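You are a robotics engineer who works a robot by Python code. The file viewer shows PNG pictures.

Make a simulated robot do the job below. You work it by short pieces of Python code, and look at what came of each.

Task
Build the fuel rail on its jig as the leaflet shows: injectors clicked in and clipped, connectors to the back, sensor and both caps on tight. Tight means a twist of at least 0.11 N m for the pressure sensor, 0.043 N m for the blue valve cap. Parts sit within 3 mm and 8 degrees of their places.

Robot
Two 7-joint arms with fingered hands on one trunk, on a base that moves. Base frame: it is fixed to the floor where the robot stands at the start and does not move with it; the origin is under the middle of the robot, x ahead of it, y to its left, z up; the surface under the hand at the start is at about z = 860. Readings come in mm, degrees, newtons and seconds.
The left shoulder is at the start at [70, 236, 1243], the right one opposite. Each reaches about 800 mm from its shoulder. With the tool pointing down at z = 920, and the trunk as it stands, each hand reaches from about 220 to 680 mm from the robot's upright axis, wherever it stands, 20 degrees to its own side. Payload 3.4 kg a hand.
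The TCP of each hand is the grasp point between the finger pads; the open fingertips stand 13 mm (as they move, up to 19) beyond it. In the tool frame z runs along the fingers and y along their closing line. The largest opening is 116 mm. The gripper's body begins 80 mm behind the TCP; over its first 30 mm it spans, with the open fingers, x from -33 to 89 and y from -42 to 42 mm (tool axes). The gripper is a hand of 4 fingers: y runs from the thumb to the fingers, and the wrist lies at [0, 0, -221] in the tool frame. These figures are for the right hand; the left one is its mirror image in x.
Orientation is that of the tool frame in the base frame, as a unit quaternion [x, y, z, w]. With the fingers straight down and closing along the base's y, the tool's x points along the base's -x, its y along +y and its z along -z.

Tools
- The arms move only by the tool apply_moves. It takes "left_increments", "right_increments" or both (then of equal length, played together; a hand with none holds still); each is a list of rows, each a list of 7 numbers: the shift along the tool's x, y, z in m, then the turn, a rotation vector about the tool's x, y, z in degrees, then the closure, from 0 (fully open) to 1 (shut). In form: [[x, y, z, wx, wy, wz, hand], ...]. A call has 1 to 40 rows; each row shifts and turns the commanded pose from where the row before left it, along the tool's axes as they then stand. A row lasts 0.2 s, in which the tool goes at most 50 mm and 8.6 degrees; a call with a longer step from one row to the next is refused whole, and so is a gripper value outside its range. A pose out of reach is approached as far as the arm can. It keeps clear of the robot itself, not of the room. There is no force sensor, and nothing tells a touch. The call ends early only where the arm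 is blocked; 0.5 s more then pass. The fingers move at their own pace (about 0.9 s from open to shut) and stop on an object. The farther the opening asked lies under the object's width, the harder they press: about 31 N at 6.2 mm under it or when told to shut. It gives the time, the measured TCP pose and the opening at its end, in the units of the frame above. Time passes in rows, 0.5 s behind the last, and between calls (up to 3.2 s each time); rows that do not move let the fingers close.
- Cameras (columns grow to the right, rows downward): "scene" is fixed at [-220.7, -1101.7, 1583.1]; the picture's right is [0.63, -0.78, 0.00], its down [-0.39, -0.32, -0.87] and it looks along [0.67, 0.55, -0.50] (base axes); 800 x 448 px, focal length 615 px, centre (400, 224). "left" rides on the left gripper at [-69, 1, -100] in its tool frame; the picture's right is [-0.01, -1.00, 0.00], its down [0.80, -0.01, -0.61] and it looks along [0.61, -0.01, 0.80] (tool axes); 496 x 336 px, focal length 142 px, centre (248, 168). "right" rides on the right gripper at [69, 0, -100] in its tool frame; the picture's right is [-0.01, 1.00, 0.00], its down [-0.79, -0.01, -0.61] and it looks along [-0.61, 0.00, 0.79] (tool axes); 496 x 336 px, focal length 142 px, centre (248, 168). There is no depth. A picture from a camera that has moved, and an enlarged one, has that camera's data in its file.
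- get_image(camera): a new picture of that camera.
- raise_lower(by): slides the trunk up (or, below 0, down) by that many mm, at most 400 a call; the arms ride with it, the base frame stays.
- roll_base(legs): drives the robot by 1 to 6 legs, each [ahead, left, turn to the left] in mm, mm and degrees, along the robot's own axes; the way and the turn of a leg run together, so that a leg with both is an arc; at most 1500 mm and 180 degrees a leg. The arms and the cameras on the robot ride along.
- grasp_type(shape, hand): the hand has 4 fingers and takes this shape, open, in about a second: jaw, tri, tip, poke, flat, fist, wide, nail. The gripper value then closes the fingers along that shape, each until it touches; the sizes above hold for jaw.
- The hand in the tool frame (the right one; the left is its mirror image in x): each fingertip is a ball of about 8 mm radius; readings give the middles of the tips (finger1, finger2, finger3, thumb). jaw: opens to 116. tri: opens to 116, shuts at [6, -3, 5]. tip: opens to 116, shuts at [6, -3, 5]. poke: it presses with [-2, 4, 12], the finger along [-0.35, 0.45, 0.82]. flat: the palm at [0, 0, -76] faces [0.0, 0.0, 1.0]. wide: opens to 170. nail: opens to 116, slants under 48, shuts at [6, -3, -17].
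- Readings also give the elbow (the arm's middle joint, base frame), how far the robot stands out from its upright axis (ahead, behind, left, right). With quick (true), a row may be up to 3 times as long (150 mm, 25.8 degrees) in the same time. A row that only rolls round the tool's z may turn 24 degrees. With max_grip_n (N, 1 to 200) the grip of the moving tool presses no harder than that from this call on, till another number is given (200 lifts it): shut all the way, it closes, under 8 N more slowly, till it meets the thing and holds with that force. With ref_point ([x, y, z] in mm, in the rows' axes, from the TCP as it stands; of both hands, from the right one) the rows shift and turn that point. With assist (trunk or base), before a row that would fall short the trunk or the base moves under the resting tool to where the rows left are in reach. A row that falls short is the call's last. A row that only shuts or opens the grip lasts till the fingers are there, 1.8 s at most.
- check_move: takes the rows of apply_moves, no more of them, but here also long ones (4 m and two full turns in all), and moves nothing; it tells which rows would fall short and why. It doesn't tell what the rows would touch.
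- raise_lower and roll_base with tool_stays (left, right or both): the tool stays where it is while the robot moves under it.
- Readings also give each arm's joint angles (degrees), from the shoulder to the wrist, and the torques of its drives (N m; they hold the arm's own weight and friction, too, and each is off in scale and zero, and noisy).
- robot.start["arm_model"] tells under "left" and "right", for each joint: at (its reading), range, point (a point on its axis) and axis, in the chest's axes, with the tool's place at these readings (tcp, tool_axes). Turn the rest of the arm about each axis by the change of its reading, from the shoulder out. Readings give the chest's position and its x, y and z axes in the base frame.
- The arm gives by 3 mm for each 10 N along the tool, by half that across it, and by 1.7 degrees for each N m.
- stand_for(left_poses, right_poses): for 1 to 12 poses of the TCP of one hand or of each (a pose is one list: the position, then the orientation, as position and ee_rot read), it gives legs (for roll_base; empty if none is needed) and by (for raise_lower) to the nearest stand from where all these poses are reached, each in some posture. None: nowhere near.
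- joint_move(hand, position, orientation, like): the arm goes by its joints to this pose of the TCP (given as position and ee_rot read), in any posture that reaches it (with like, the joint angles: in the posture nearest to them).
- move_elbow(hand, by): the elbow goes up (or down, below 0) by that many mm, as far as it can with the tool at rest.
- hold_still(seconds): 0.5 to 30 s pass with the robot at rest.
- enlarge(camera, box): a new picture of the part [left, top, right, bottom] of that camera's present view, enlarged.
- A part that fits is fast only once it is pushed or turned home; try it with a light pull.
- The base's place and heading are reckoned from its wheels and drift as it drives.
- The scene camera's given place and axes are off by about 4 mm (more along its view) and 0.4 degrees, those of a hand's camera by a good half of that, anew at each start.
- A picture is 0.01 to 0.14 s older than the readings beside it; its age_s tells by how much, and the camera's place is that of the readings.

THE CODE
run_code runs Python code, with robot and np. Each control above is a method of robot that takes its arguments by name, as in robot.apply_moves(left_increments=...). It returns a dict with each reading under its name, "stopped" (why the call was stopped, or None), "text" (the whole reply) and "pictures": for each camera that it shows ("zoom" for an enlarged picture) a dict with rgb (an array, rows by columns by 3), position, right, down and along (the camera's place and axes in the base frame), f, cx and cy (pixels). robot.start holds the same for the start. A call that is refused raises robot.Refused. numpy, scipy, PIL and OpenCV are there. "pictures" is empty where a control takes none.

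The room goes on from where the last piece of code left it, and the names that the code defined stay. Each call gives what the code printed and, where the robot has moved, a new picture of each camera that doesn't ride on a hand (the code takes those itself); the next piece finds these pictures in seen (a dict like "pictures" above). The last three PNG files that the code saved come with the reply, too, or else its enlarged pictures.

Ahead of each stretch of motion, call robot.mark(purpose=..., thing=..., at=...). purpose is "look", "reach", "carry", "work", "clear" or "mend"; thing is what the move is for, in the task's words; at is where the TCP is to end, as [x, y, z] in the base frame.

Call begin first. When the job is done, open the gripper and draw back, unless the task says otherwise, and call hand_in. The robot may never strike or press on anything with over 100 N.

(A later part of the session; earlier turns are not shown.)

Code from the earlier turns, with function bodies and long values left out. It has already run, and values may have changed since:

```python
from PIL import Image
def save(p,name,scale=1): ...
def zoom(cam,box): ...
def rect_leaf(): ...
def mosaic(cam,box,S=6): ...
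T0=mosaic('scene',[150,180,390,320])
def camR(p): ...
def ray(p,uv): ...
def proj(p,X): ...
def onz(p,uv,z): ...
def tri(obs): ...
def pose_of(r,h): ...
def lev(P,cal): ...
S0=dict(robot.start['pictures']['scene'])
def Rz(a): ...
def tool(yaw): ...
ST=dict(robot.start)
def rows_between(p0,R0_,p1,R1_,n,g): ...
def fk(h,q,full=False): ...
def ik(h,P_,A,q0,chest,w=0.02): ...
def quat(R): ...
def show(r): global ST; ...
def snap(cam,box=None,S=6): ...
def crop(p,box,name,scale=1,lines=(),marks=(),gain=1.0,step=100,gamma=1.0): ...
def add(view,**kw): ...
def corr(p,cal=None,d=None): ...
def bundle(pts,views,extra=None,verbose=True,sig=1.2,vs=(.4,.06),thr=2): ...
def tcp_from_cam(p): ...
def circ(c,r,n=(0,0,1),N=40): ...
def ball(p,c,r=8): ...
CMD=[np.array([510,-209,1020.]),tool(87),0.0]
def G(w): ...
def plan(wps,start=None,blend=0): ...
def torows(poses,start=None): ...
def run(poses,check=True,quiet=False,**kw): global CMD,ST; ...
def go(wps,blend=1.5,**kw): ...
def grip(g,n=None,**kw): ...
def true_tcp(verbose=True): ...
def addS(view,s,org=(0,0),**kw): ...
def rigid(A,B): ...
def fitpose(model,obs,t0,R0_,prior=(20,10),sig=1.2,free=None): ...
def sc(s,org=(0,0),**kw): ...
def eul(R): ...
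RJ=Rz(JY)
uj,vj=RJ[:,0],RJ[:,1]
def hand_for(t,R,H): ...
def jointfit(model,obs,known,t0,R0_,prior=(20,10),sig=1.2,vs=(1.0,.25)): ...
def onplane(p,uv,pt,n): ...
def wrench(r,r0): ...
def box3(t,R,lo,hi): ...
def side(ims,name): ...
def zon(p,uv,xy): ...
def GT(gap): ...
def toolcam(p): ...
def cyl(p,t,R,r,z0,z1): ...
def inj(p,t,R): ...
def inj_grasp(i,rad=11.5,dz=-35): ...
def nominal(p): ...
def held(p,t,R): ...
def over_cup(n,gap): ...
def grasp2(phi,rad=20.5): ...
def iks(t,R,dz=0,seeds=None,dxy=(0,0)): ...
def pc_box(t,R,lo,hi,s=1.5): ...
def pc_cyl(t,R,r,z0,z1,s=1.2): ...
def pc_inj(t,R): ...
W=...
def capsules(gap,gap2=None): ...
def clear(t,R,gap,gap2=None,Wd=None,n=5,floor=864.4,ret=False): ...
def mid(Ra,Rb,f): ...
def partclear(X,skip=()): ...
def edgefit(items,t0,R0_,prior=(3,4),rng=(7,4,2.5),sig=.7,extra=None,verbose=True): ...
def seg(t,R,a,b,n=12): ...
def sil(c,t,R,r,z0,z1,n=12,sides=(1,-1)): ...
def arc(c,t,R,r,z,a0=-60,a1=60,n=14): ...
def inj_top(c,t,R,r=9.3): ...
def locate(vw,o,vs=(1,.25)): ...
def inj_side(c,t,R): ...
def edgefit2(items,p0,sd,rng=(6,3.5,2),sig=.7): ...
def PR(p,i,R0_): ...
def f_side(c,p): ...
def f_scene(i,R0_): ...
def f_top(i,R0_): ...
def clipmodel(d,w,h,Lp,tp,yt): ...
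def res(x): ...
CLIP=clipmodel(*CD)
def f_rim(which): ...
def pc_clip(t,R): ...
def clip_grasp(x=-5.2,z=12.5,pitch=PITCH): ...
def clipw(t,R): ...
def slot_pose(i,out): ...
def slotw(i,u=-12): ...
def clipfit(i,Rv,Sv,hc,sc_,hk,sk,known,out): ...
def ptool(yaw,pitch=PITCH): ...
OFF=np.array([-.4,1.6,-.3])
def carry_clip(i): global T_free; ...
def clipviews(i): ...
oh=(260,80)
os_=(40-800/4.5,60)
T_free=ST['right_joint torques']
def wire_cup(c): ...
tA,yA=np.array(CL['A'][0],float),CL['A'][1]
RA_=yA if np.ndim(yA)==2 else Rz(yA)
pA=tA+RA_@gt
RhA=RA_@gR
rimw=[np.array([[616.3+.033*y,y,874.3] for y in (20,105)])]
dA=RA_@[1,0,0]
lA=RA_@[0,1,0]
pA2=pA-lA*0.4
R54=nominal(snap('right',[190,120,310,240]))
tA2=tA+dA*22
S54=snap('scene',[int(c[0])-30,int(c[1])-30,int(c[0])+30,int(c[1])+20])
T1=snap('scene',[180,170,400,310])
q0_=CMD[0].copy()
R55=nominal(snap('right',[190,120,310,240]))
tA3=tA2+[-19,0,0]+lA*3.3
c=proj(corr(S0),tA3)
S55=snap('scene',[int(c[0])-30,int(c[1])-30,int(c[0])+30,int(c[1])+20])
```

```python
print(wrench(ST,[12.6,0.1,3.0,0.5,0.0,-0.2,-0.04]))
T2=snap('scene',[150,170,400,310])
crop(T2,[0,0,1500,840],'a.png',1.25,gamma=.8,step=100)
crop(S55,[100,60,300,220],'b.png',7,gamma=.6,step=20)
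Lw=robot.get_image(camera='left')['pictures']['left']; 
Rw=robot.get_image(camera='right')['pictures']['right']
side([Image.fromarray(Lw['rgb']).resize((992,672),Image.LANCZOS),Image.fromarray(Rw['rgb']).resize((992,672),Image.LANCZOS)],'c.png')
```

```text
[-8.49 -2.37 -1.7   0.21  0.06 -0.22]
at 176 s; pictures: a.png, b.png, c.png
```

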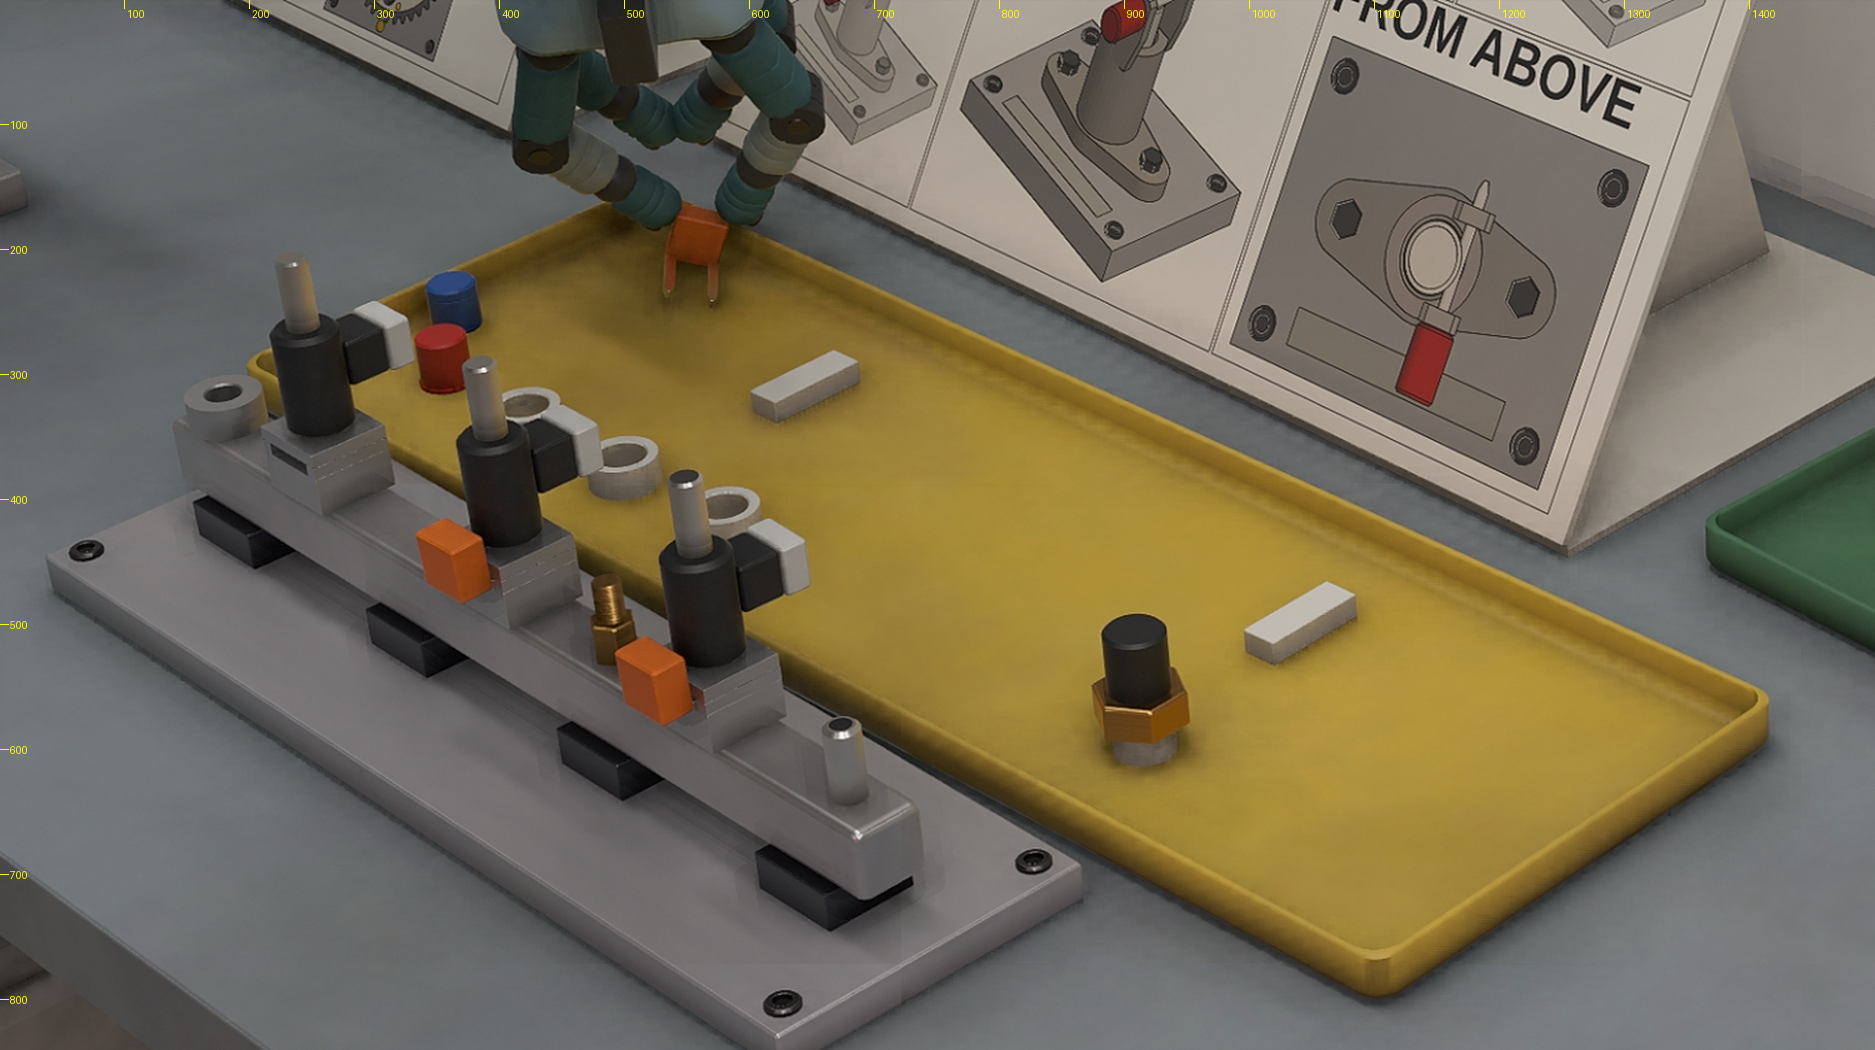

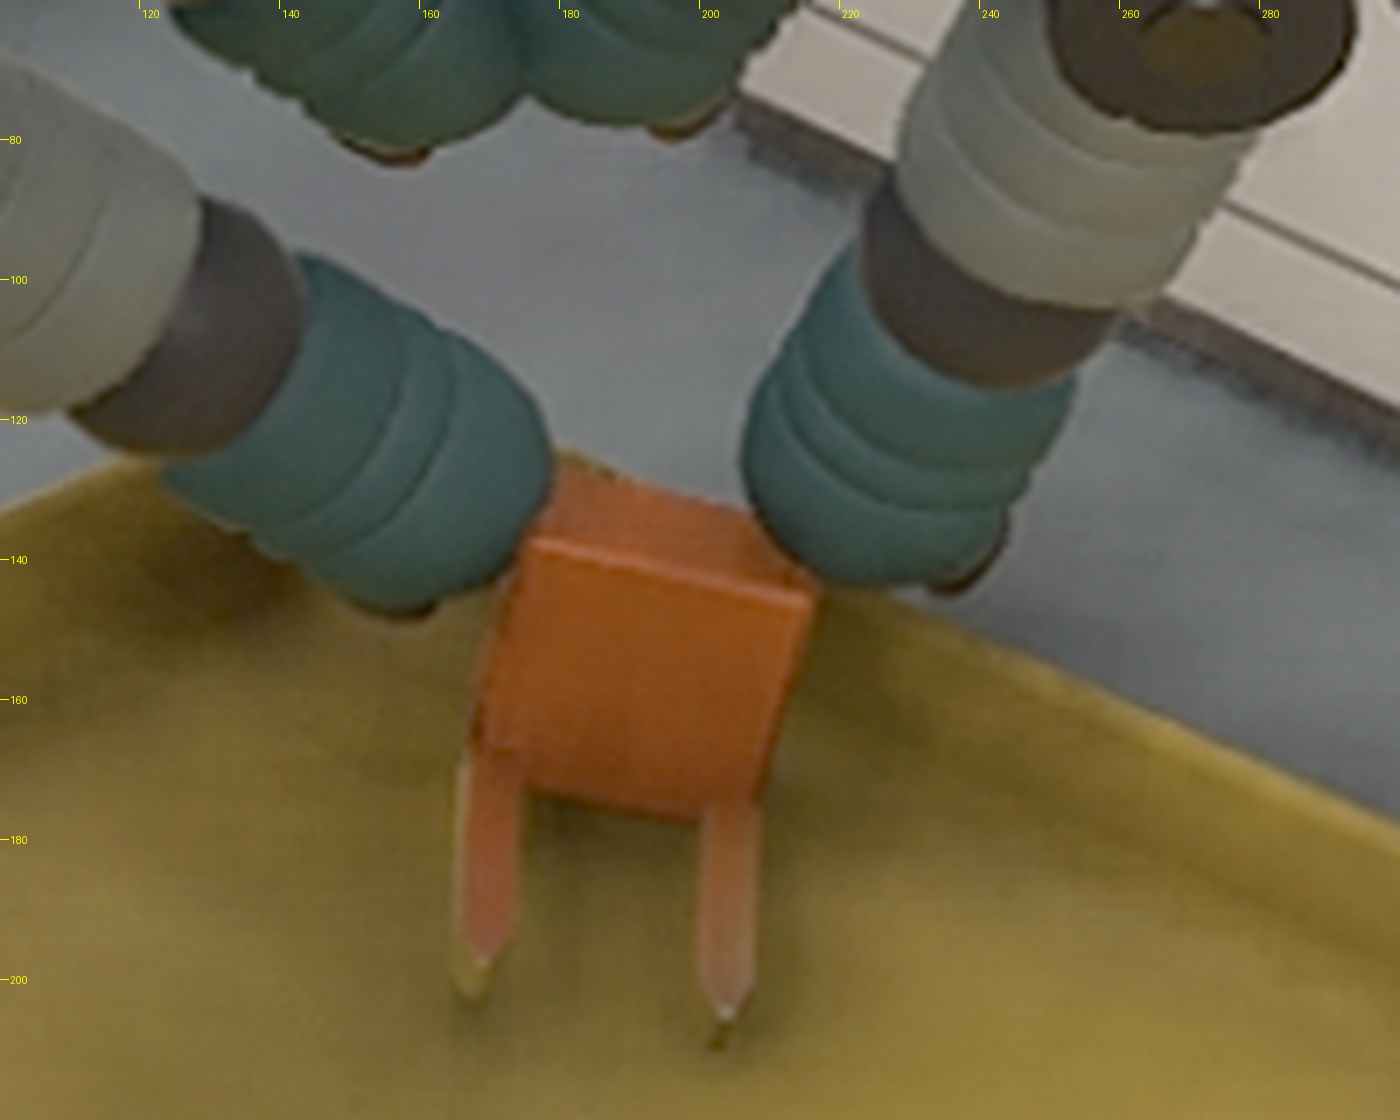

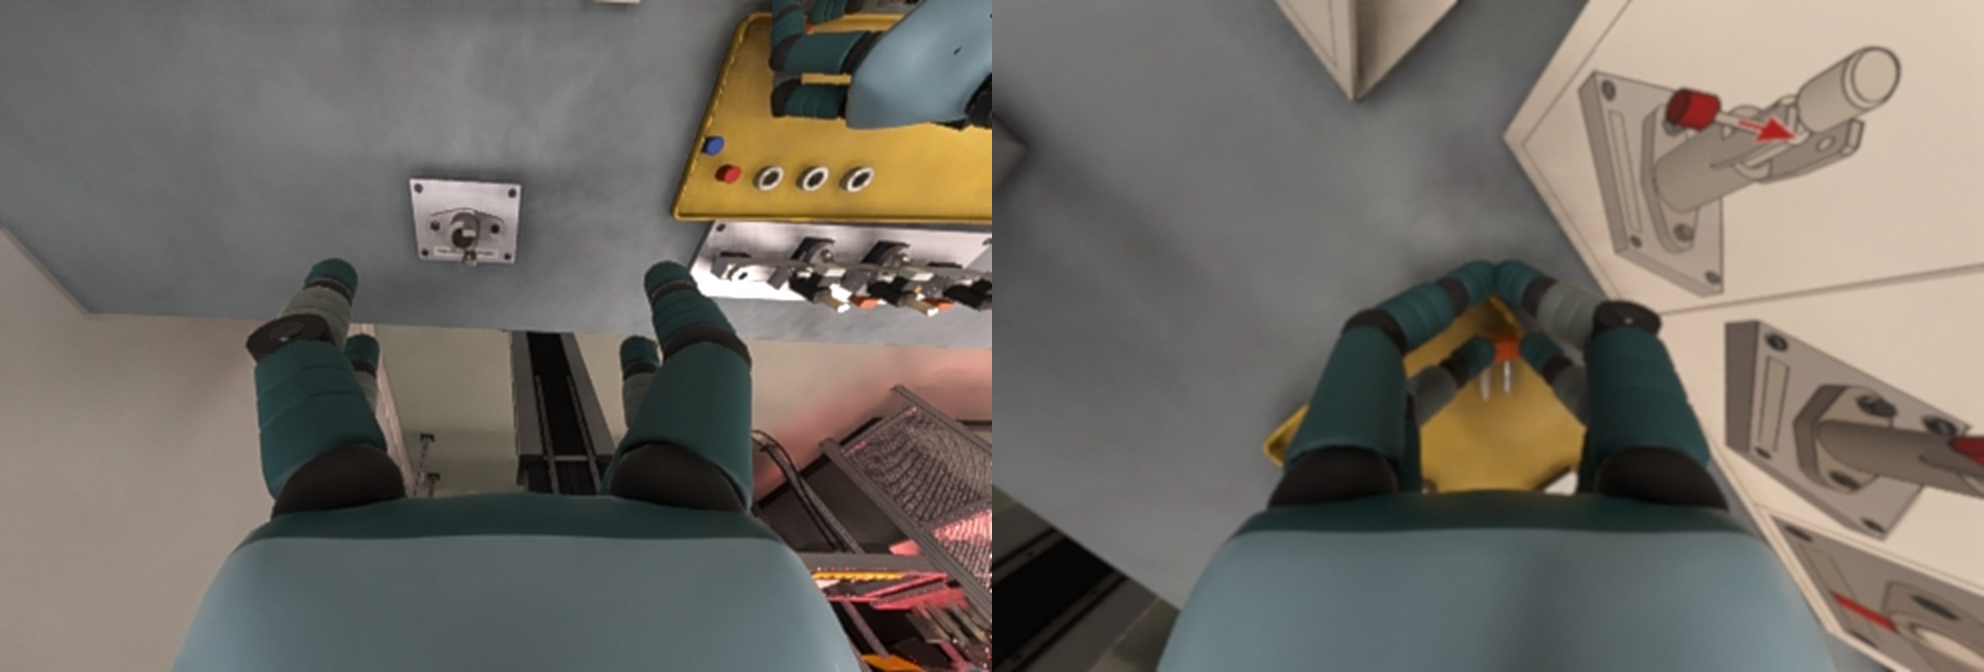

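```python
q1_=CMD[0].copy()
robot.mark(purpose='mend',thing='clip',at=list(q1_+[4,0,8]))
run([(q1_+[2,0,0],RhA,1.0),(q1_+[4,0,0],RhA,G(8)),(q1_+[4.5,0,0.5],RhA,G(18)),(q1_+[4.5,0,2],RhA,G(26)),(q1_+[4.5,0,5],RhA,G(27)),(q1_+[4.5,0,8],RhA,G(27))],check=False)
R56=nominal(snap('right',[190,120,310,240])); tA3=tA2+[-11,0,0]+lA*3.3; c=proj(corr(S0),tA3); S56=snap('scene',[int(c[0])-30,int(c[1])-30,int(c[0])+30,int(c[1])+20])
side([crop(R56,[150,150,570,620],None,2.2,gamma=.7,step=50,lines=clipw(tA3,RA_)),crop(S56,[60,40,300,280],None,4,gamma=.7,step=50,lines=clipw(tA3,RA_))],'a.png')
```

```text
stopped None; time 177.9; right_position [587.9, 61.4, 903.3]; right_grip_width 27.4; right_joint angles [83.9, 29.5, -106.1, 81.9, -94.9, 48.3, -85.5]; right_joint torques [13.51, 0.47, 4.25, 0.58, 0.0, -0.35, -0.08]; right_fingertips [[19.1, 21.0, 4.5], [-18.5, 21.2, 4.0], [-18.7, -21.0, 4.7], [18.9, -22.5, 4.7]]; yaw/tilt [-127.47  -13.91   17.19]
at 178 s; pictures: scene, a.png
```

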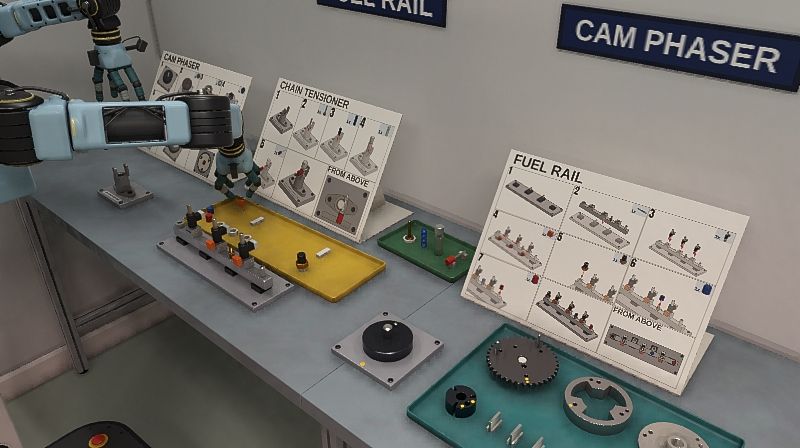

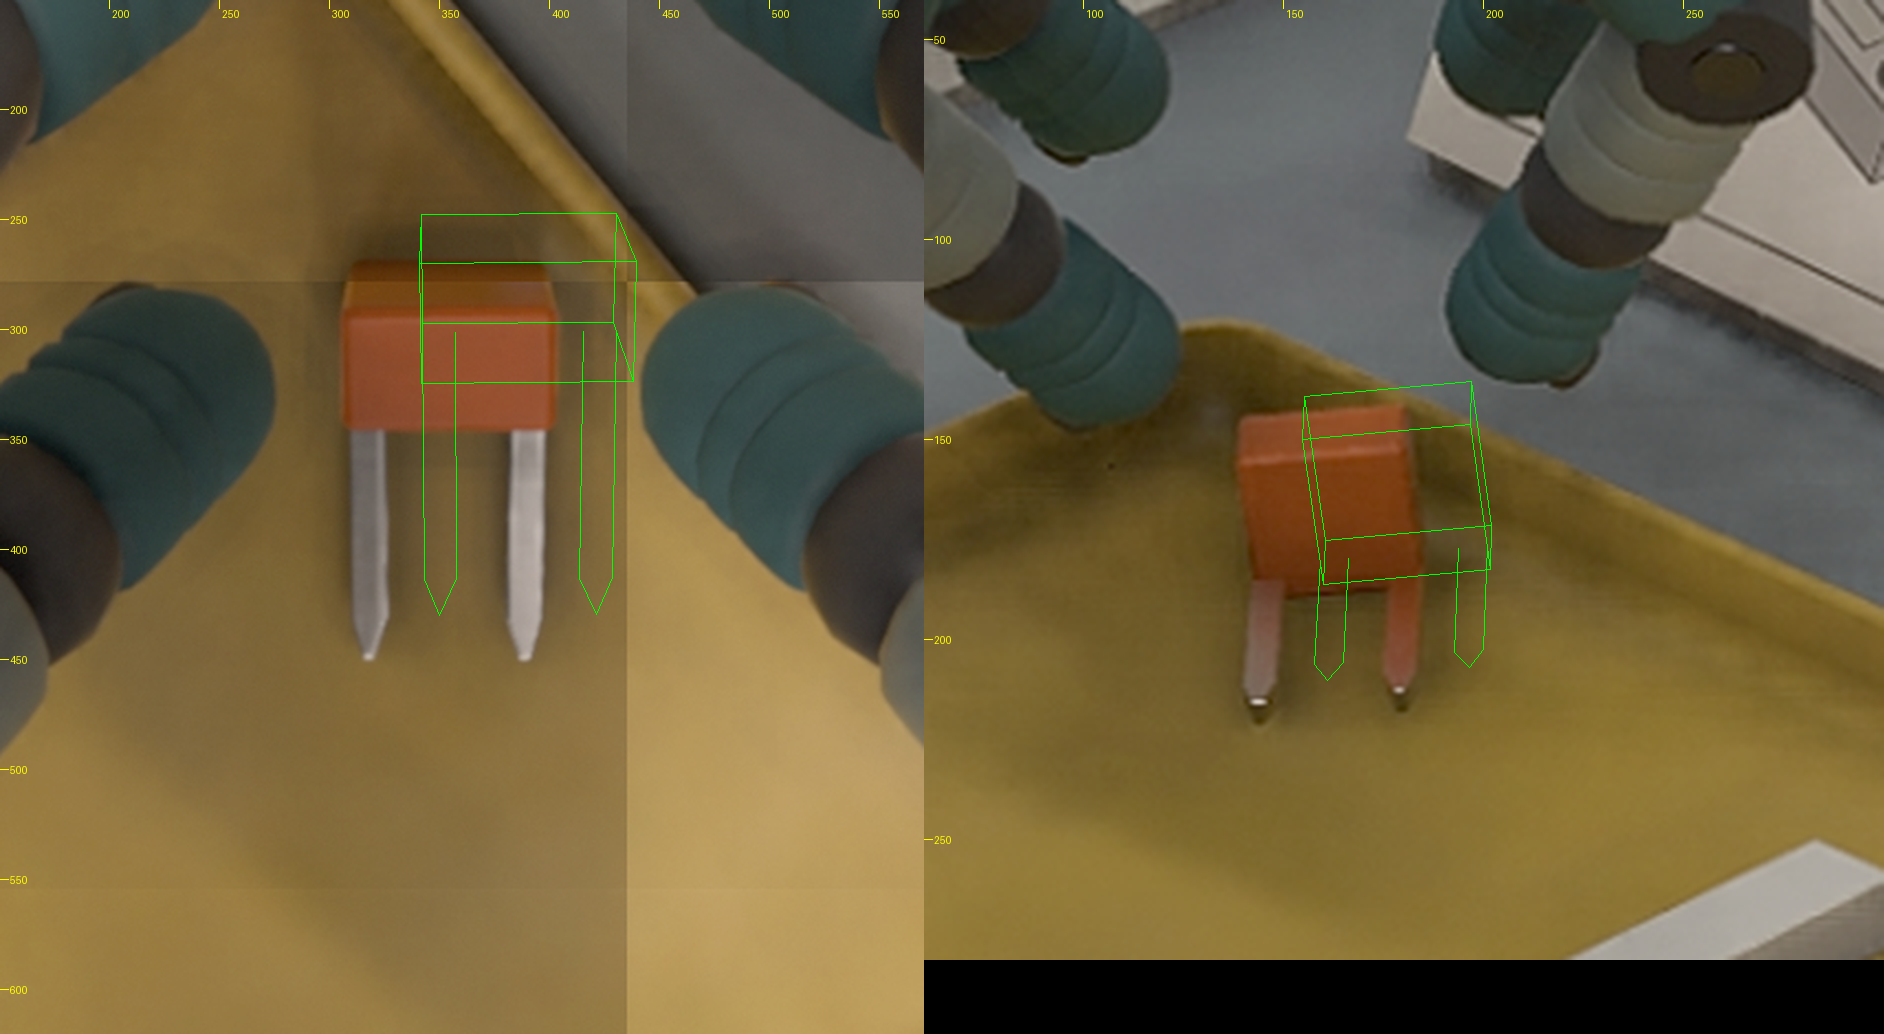

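```python
hk=sc(2.2,(150,150),fR=(344,431),fL=(555,429),bR=(342,313),bL=(555,312),tR=(369,660),tL=(525,660))
sk=sc(4,(60-924/4,40),fR=(1239,463),fL=(1409,451),bR=(1240,418),bL=(1404,404),tR=(1258,703),tL=(1399,691))
tB,RB=fitpose(CLIP,[(R56,hk),(S56,sk)],tA3+[-8,0,0],RA_,prior=(10,10,.5,.3,.3,5)); print(tB,eul(RB))
c=corr(R56)
for nm,uv in [('in1',(150+420/2.2,150+32/2.2)),('in2',(150+660/2.2,150+300/2.2)),('out1',(150+450/2.2,150+20/2.2)),('out2',(150+695/2.2,150+292/2.2))]:
    X=onz(c,uv,874.3); print(nm,X,RB.T@(X-tB))
crop(R56,[280,140,500,340],'a.png',5,gamma=.7,step=20)
```

```text
fit rms px 0.5922151898650747 max 1.158382547239853
[572.31  43.97 864.8 ] [-130.01    0.17   -0.09]
in1 [590.41  68.95 874.3 ] [-30.74  -2.21   9.6 ]
in2 [591.32  39.55 874.3 ] [-8.81 17.4   9.55]
out1 [592.82  68.15 874.3 ] [-31.68   0.15   9.6 ]
out2 [593.94  38.24 874.3 ] [-9.49 20.24  9.56]
at 178 s; pictures: a.png
```

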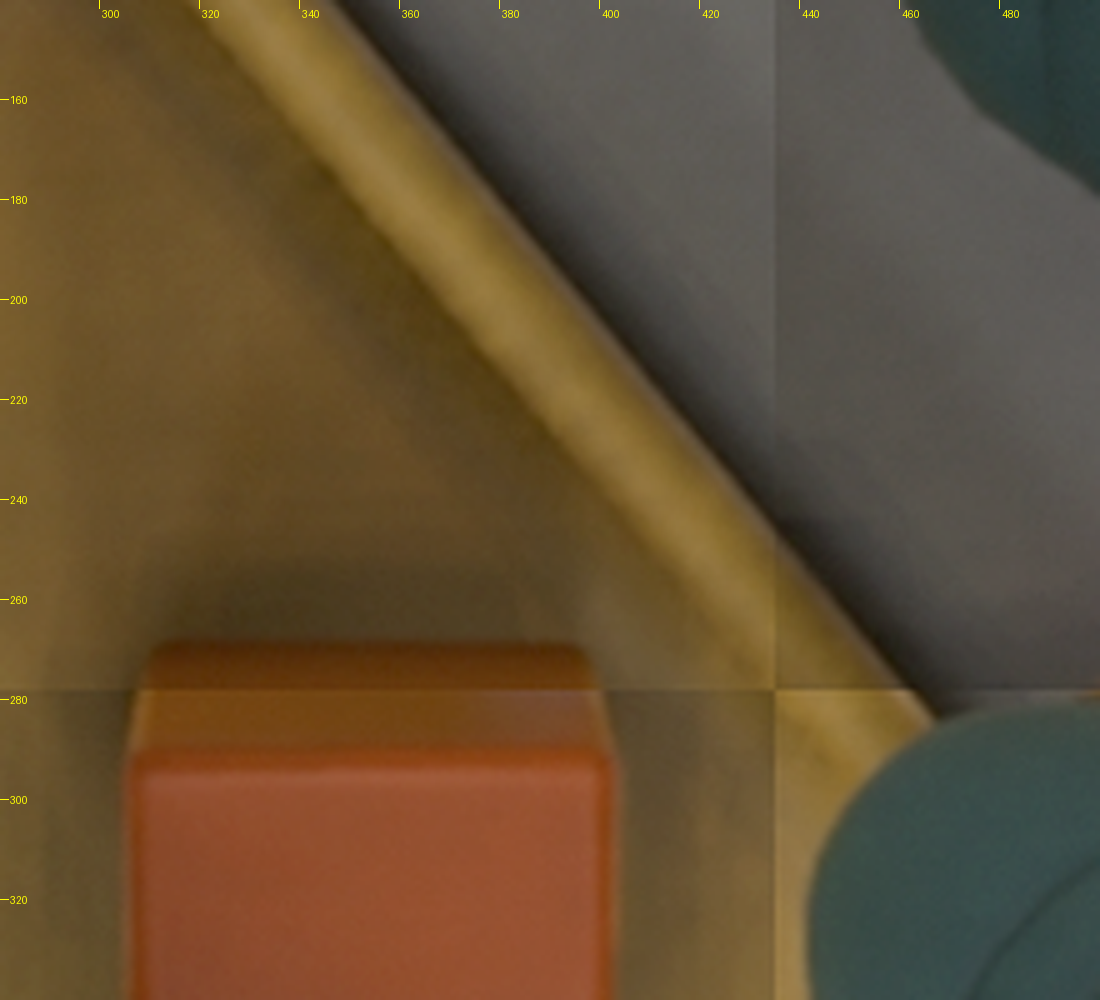

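```python
RB=Rz(eul(RB)[0]); tB[2]=864.6
gt,gR=clip_grasp(-4.9,21.0); pV=tB+RB@gt-OFF; RhB=RB@gR
print(RB.T@(pV-CMD[0]))
dd=Rz(-150)@[16,0,0]
robot.mark(purpose='work',thing='clip',at=list(pV+dd))
run([(pV+[0,0,5.2],RhB,G(16)),(pV+[0,0,4.5],RhB,G(10)),(pV+[0,0,2.5],RhB,G(10)),(pV+[0,0,1],RhB,G(10)),(pV,RhB,G(10))]+plan([(pV+dd,RhB,G(10),4)],start=(pV,RhB,G(10)),blend=1.5),max_grip_n=5)
print(wrench(ST,[13.2,0.3,3.9,0.5,0.0,-0.35,-0.06]))
R57=nominal(snap('right',[190,120,310,240])); tB2=tB+dd; c=proj(corr(S0),tB2); S57=snap('scene',[int(c[0])-30,int(c[1])-30,int(c[0])+30,int(c[1])+20])
side([crop(R57,[150,150,570,620],None,2.2,gamma=.7,step=50,lines=clipw(tB2,RB)),crop(S57,[60,40,300,280],None,4,gamma=.7,step=50,lines=clipw(tB2,RB))],'a.png')
```

```text
[ 2.33  0.23 -6.45]
stopped None; time 180.7; right_position [573.3, 50.7, 898.1]; right_grip_width 10.6; right_joint angles [83.9, 32.6, -107.2, 86.7, -97.6, 47.4, -82.3]; right_joint torques [11.88, 0.52, 3.24, 0.77, -0.02, -0.12, -0.08]; right_fingertips [[18.9, 13.2, 4.1], [-19.8, 13.1, 4.9], [-19.0, -13.0, 4.3], [18.5, -12.8, 3.7]]; yaw/tilt [-128.1   -14.06   17.01]
[-0.62 -0.26 -2.06 -0.01 -0.12 -0.01]
at 181 s; pictures: scene, a.png
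```

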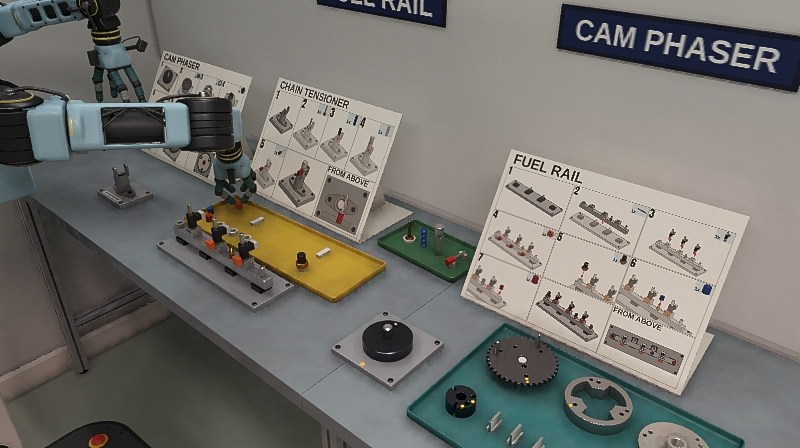

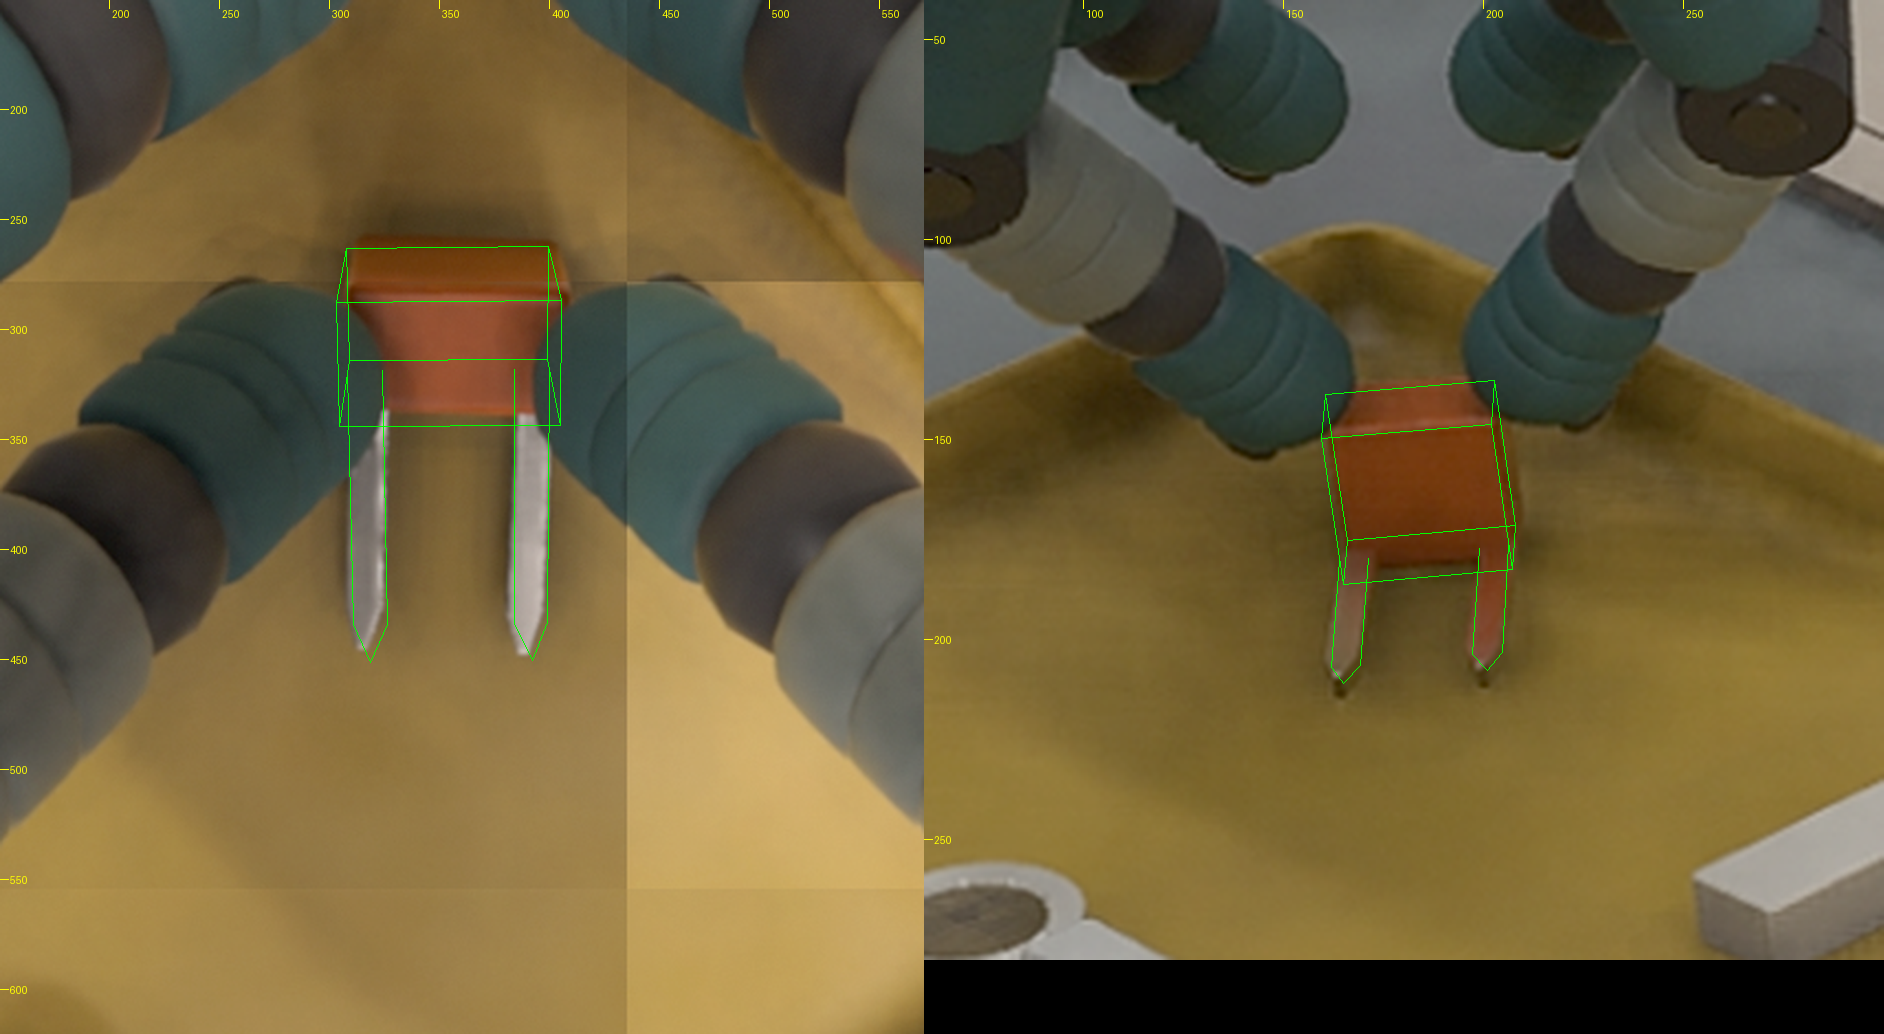

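```python
hk=sc(2.2,(150,150),bR=(347,291),bL=(571,296),tR=(361,650),tL=(523,655))
sk=sc(4,(60-924/4,40),tR=(1338,674),tL=(1480,664))
tB3,RB3=fitpose(CLIP,[(R57,hk),(S57,sk)],tB2,RB,prior=(10,10,.3,.3,.3,5)); print(tB3,eul(RB3))
RB3=Rz(eul(RB3)[0]); tB3[2]=864.6
gt,gR=clip_grasp(-6.3,13.2); pG=tB3+RB3@gt-OFF; RhG=RB3@gR; print(RB3.T@(pG-CMD[0]))
q=CMD[0].copy()
robot.mark(purpose='reach',thing='clip',at=list(pG))
run([(q+[0,0,.5],RhB,G(17)),(.5*q+.5*pG+[0,0,3.5],mid(RhB,RhG,.5),G(23)),(pG+[0,0,4],RhG,G(23)),(pG+[0,0,1.2],RhG,G(23)),(pG,RhG,G(23))],quiet=True)
grip(1.0,12); run([(CMD[0],CMD[1],1.0)]*2,check=False,quiet=True)
robot.mark(purpose='carry',thing='clip',at=list(slot_pose(1,0)))
go([(pG+[0,0,8],RhG,None,5),(pG+[-4,-6,30],RhG,None,14)],blend=1)
R58=nominal(snap('right',[190,120,310,240])); tB4=tB3+[-4,-6,30]; c=proj(corr(S0),tB4); S58=snap('scene',[int(c[0])-30,int(c[1])-30,int(c[0])+30,int(c[1])+20])
side([crop(R58,[230,230,490,530],None,3.4,gamma=.7,step=50,lines=clipw(tB4,RB3)),crop(S58,[60,40,300,280],None,4,gamma=.7,step=50,lines=clipw(tB4,RB3))],'a.png')
```

```text
fit rms px 0.4929440418002169 max 0.896373129614176
[559.28  36.48 864.81] [-132.36   -0.02    0.06]
[-2.36  1.12 -7.8 ]
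stopped None; time 184.5; right_position [576.2, 52.1, 889.0]; right_grip_width 2.2; right_joint angles [83.1, 31.6, -107.6, 85.5, -98.9, 46.8, -79.4]; right_joint torques [12.63, 0.18, 4.16, 0.44, -0.06, -0.41, -0.09]; right_fingertips [[19.1, 6.9, 4.4], [-18.9, 13.3, 4.2], [-19.6, -14.2, 3.6], [19.6, -3.5, 3.9]]; yaw/tilt [-130.17  -14.56   16.59]
stopped None; time 186.6; right_position [571.9, 45.7, 920.5]; right_grip_width 2.0; right_joint angles [86.2, 34.7, -106.4, 90.1, -97.9, 49.8, -78.8]; right_joint torques [12.98, 0.35, 4.43, 0.63, -0.01, -0.36, -0.11]; right_fingertips [[19.1, 6.9, 4.4], [-18.9, 13.3, 4.2], [-19.6, -14.2, 3.6], [19.6, -3.5, 3.9]]; yaw/tilt [-130.27  -14.58   16.59]
at 187 s; pictures: scene, a.png
```

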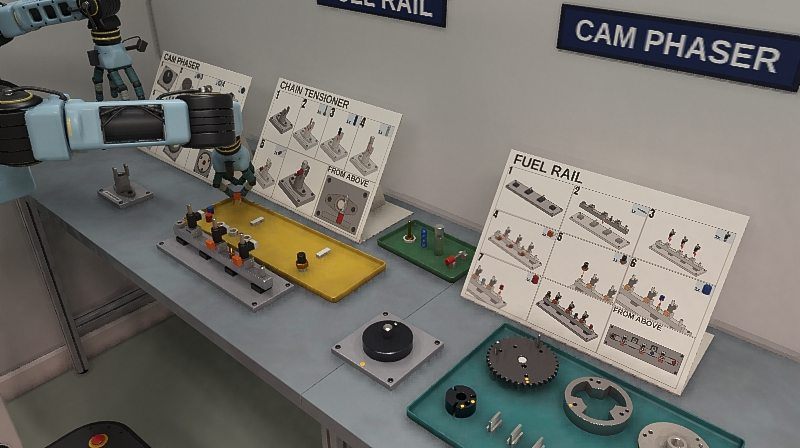

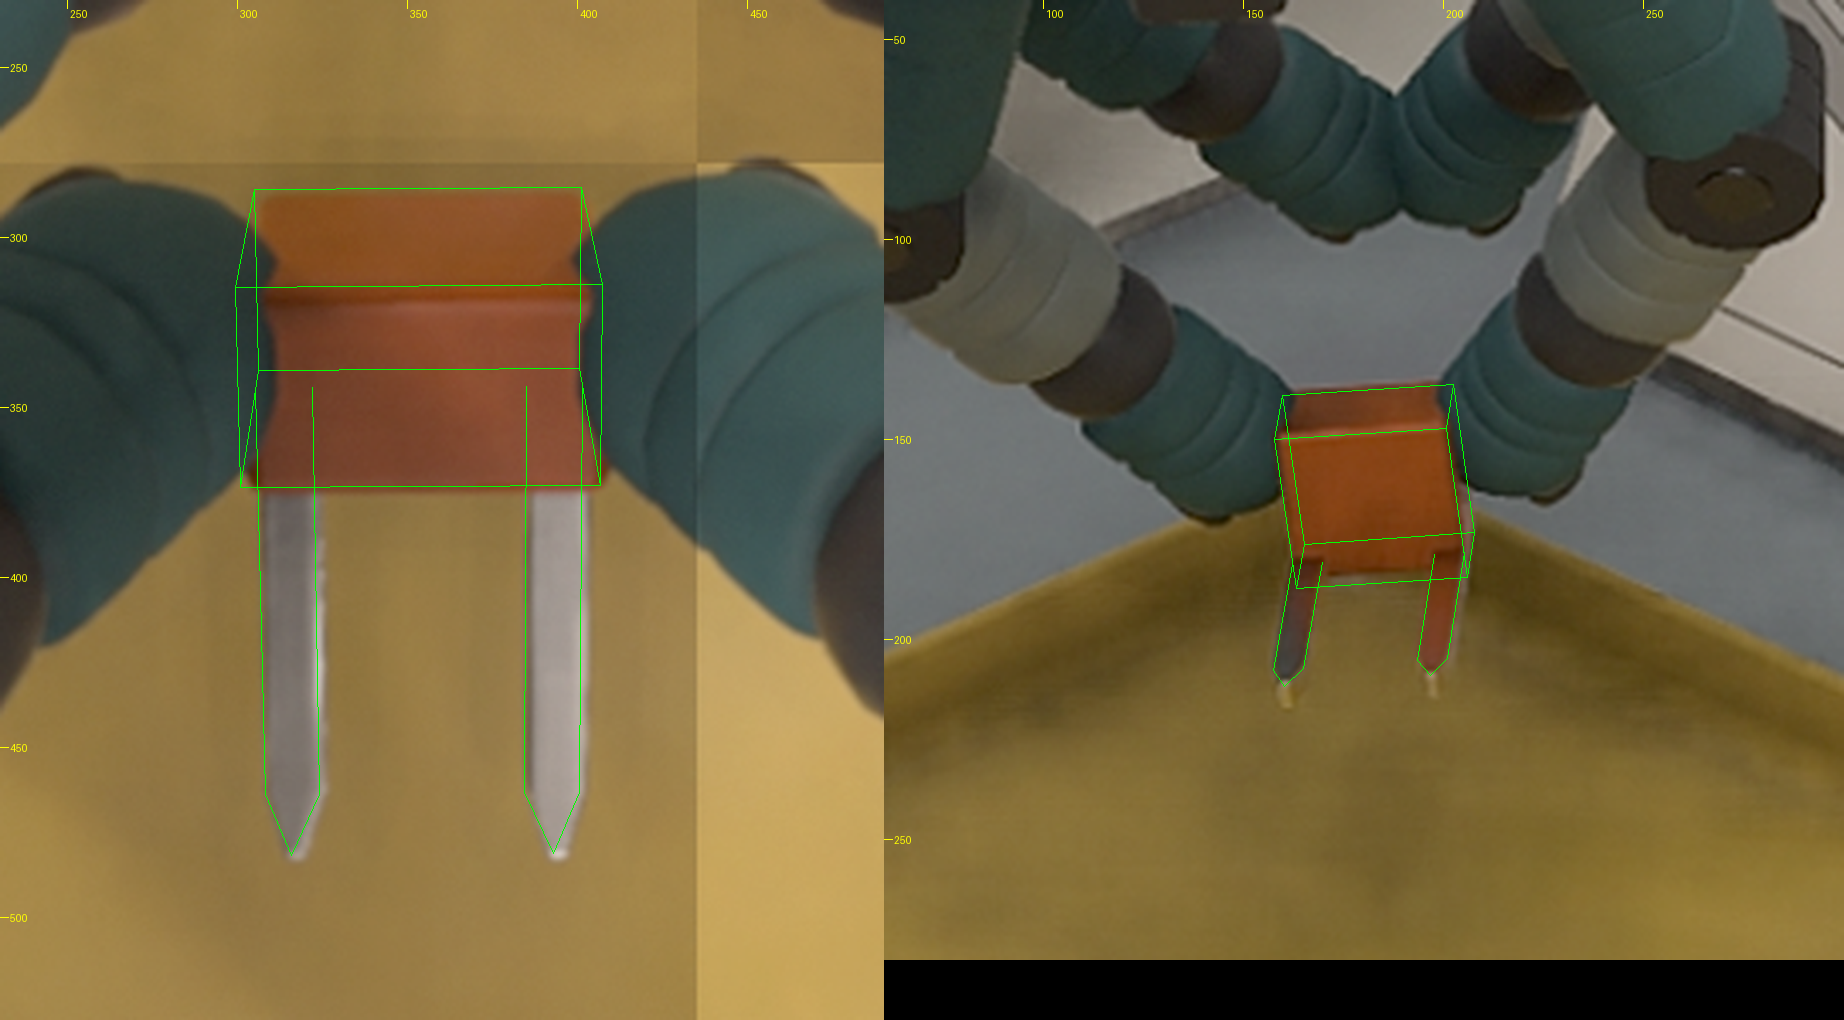

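```python
hk=sc(3.4,(230,230),fR=(243,491),fL=(608,489),tR=(297,858),tL=(558,857),bbR=(259,194),bbL=(583,190))
sk=sc(4,(60-884/4,40),tR=(1284,684),tL=(1431,675),fR=(1276,437),fL=(1447,427))
t_,R_=fitpose(CLIP,[(R58,hk),(S58,sk)],tB4,RB3,prior=(3,3,3,1.5,1.5,3)); print(t_,eul(R_))
H,(tp,tR)=held(R58,t_,R_); print(H)
for k in ['clipA']: W.pop(k,None)
carry_clip(1)
R59,S59=clipviews(1)
```

```text
fit rms px 0.4857130488587643 max 1.3209308210391557
[555.44  30.44 895.08] [-132.32   -0.16    0.33]
(array([-29.93,  -0.65,  13.32]), array([[-0.93,  0.  ,  0.37],
       [ 0.  ,  1.  ,  0.  ],
       [-0.37,  0.  , -0.93]]))
[316.94 -43.89 942.1 ]
35 [(24.7, 'f3tip', 'inj1')] (11.0, 'inj1') [(13.5, 'inj1'), (13.5, 'inj1'), (9.8, 'cup1'), (7.3, 'cup1'), (4.3, 'cup1'), (2.9, 'cup1')]
stopped None; time 194.0; right_position [316.4, -45.8, 943.5]; right_grip_width 2.0; right_joint angles [90.1, 54.7, -108.9, 123.4, -79.8, 81.5, 157.9]; right_joint torques [9.42, -0.56, 3.64, 0.89, 0.38, 0.15, -0.14]; right_fingertips [[19.1, 6.9, 4.4], [-18.9, 13.3, 4.2], [-19.6, -14.2, 3.6], [19.6, -3.5, 3.9]]; yaw/tilt [-2.1  21.66  1.22]
at 194 s; pictures: scene, a.png
```

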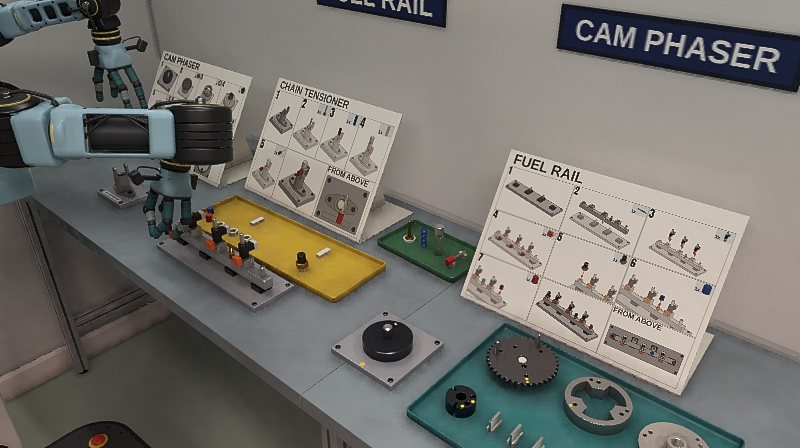

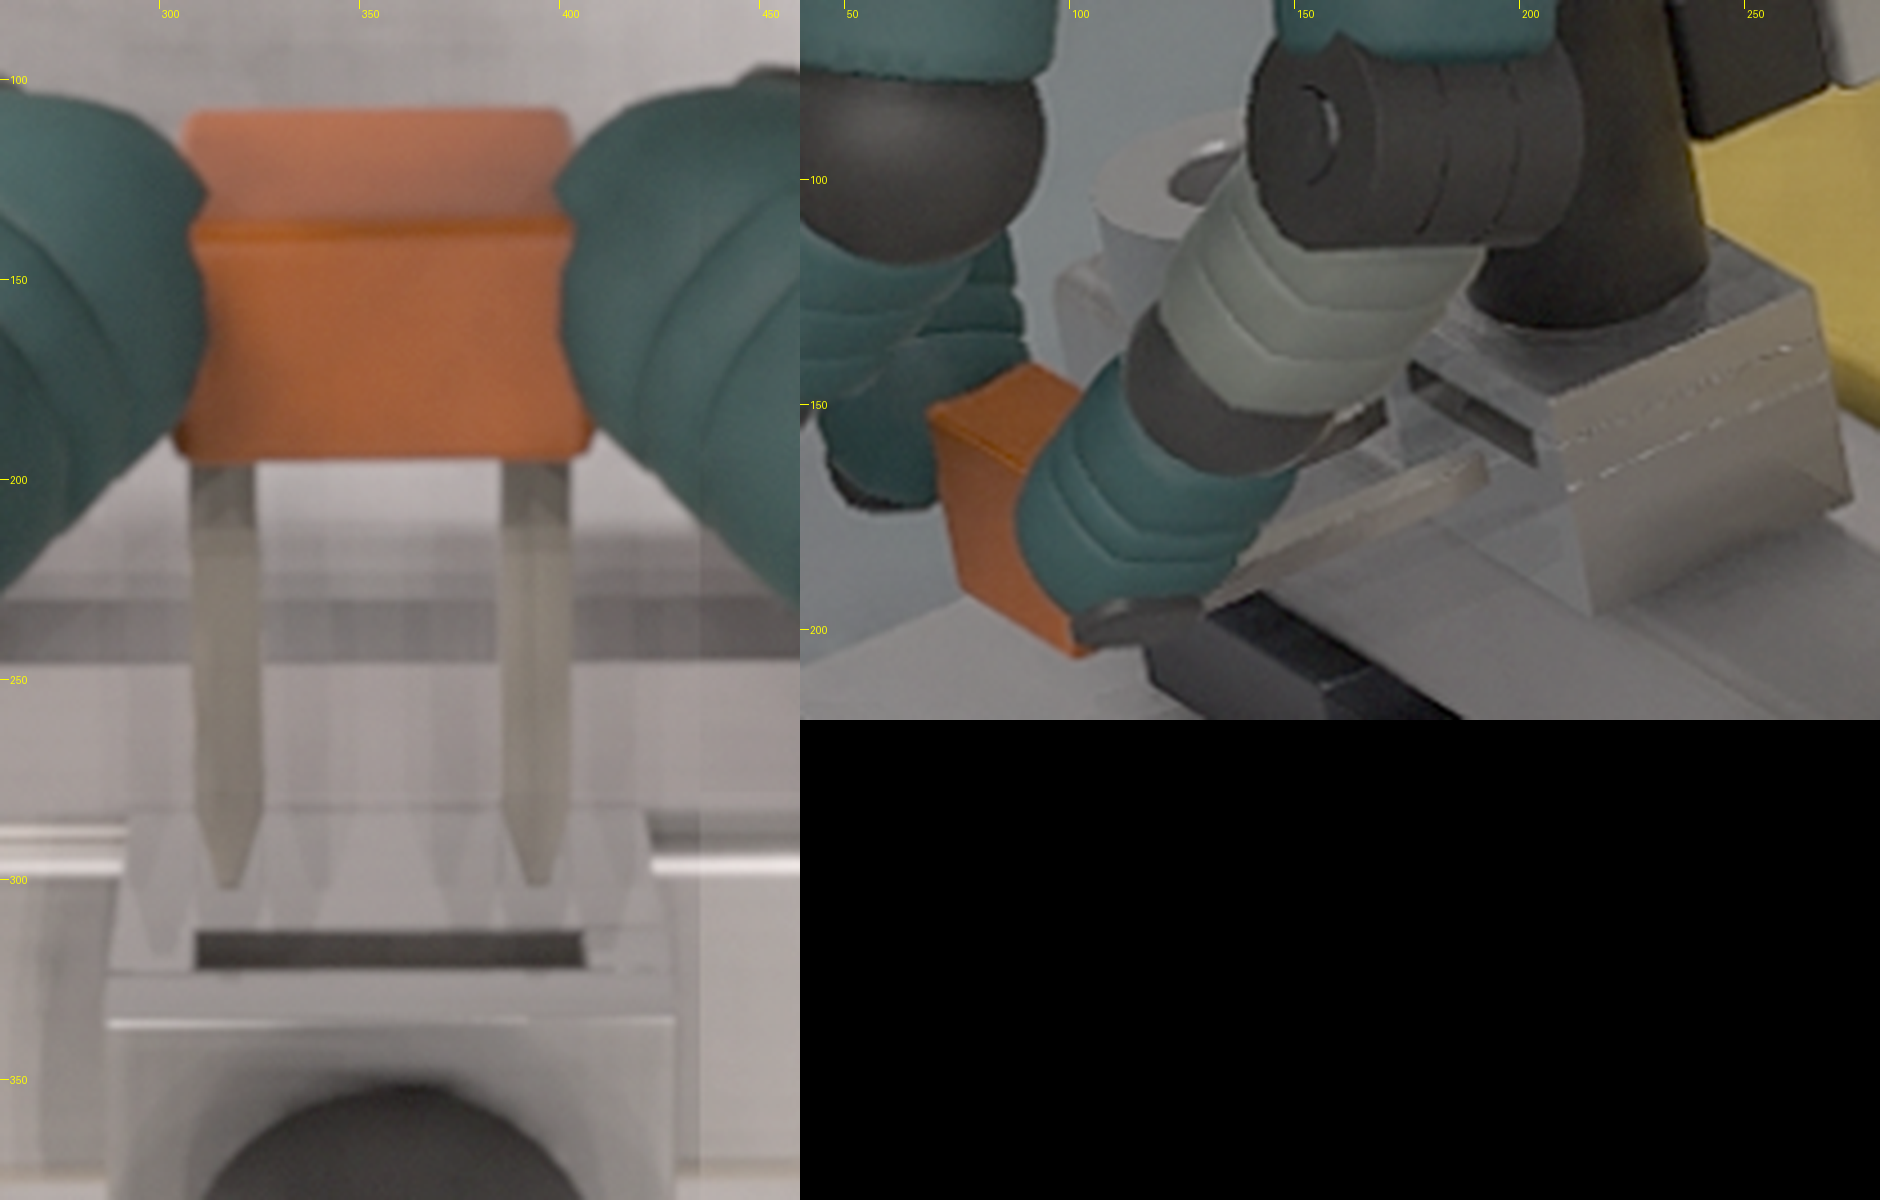

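```python
hc=sc(4,oh,mm=(107,1024),mp=(675,1020),sTR=(194,970),sTL=(587,969),sBR=(196,930),sBL=(583,930))
sc_=sc(4.5,os_,mm=(1549,402),pm=(1812,287),sTL=(1407,361),sBL=(1410,388),sTR=(1533,435),sBR=(1537,468))
hk=sc(4,oh,fR=(172,461),fL=(596,458),tR=(228,890),tL=(539,886),bbR=(186,111),bbL=(568,108))
sk=sc(4.5,os_,tR=(1486,451),tRb=(1490,476),tL=(1385,398),tLb=(1389,422),bL=(927,413),fL=(1030,362),bbR=(1078,659),bbL=(960,586))
t_,R_,tk,Rk,rel=clipfit(1,R59,S59,hc,sc_,hk,sk,{},30)
```

```text
fit rms px 0.93 {}
 cam delta [-0.89  0.17  0.34  0.01  0.06  0.02]
fit rms px 1.010693247724734 max 2.1999490363203904
cup shift [ 0.01  0.17 -0.  ] tips to slot centre [-3.79 -0.4  -0.33] angles zyx [ 0.02  0.21 -0.32]
at 194 s; pictures: none, as the robot has not moved
```

```python
p1=CMD[0]+RJ@[0,.4,.35]; Rc_=CMD[1]
robot.mark(purpose='work',thing='clip',at=list(p1+uj*30.4))
go([(p1+uj*1.5,Rc_,None,1.5),(p1+uj*9,Rc_,None,2.5)],blend=1,quiet=True)
print(wrench(ST,T_free))
R60,S60=clipviews(1)
```

```text
[ 0.19  0.14 -0.57  0.01 -0.03 -0.02]
at 196 s; pictures: scene, a.png
```

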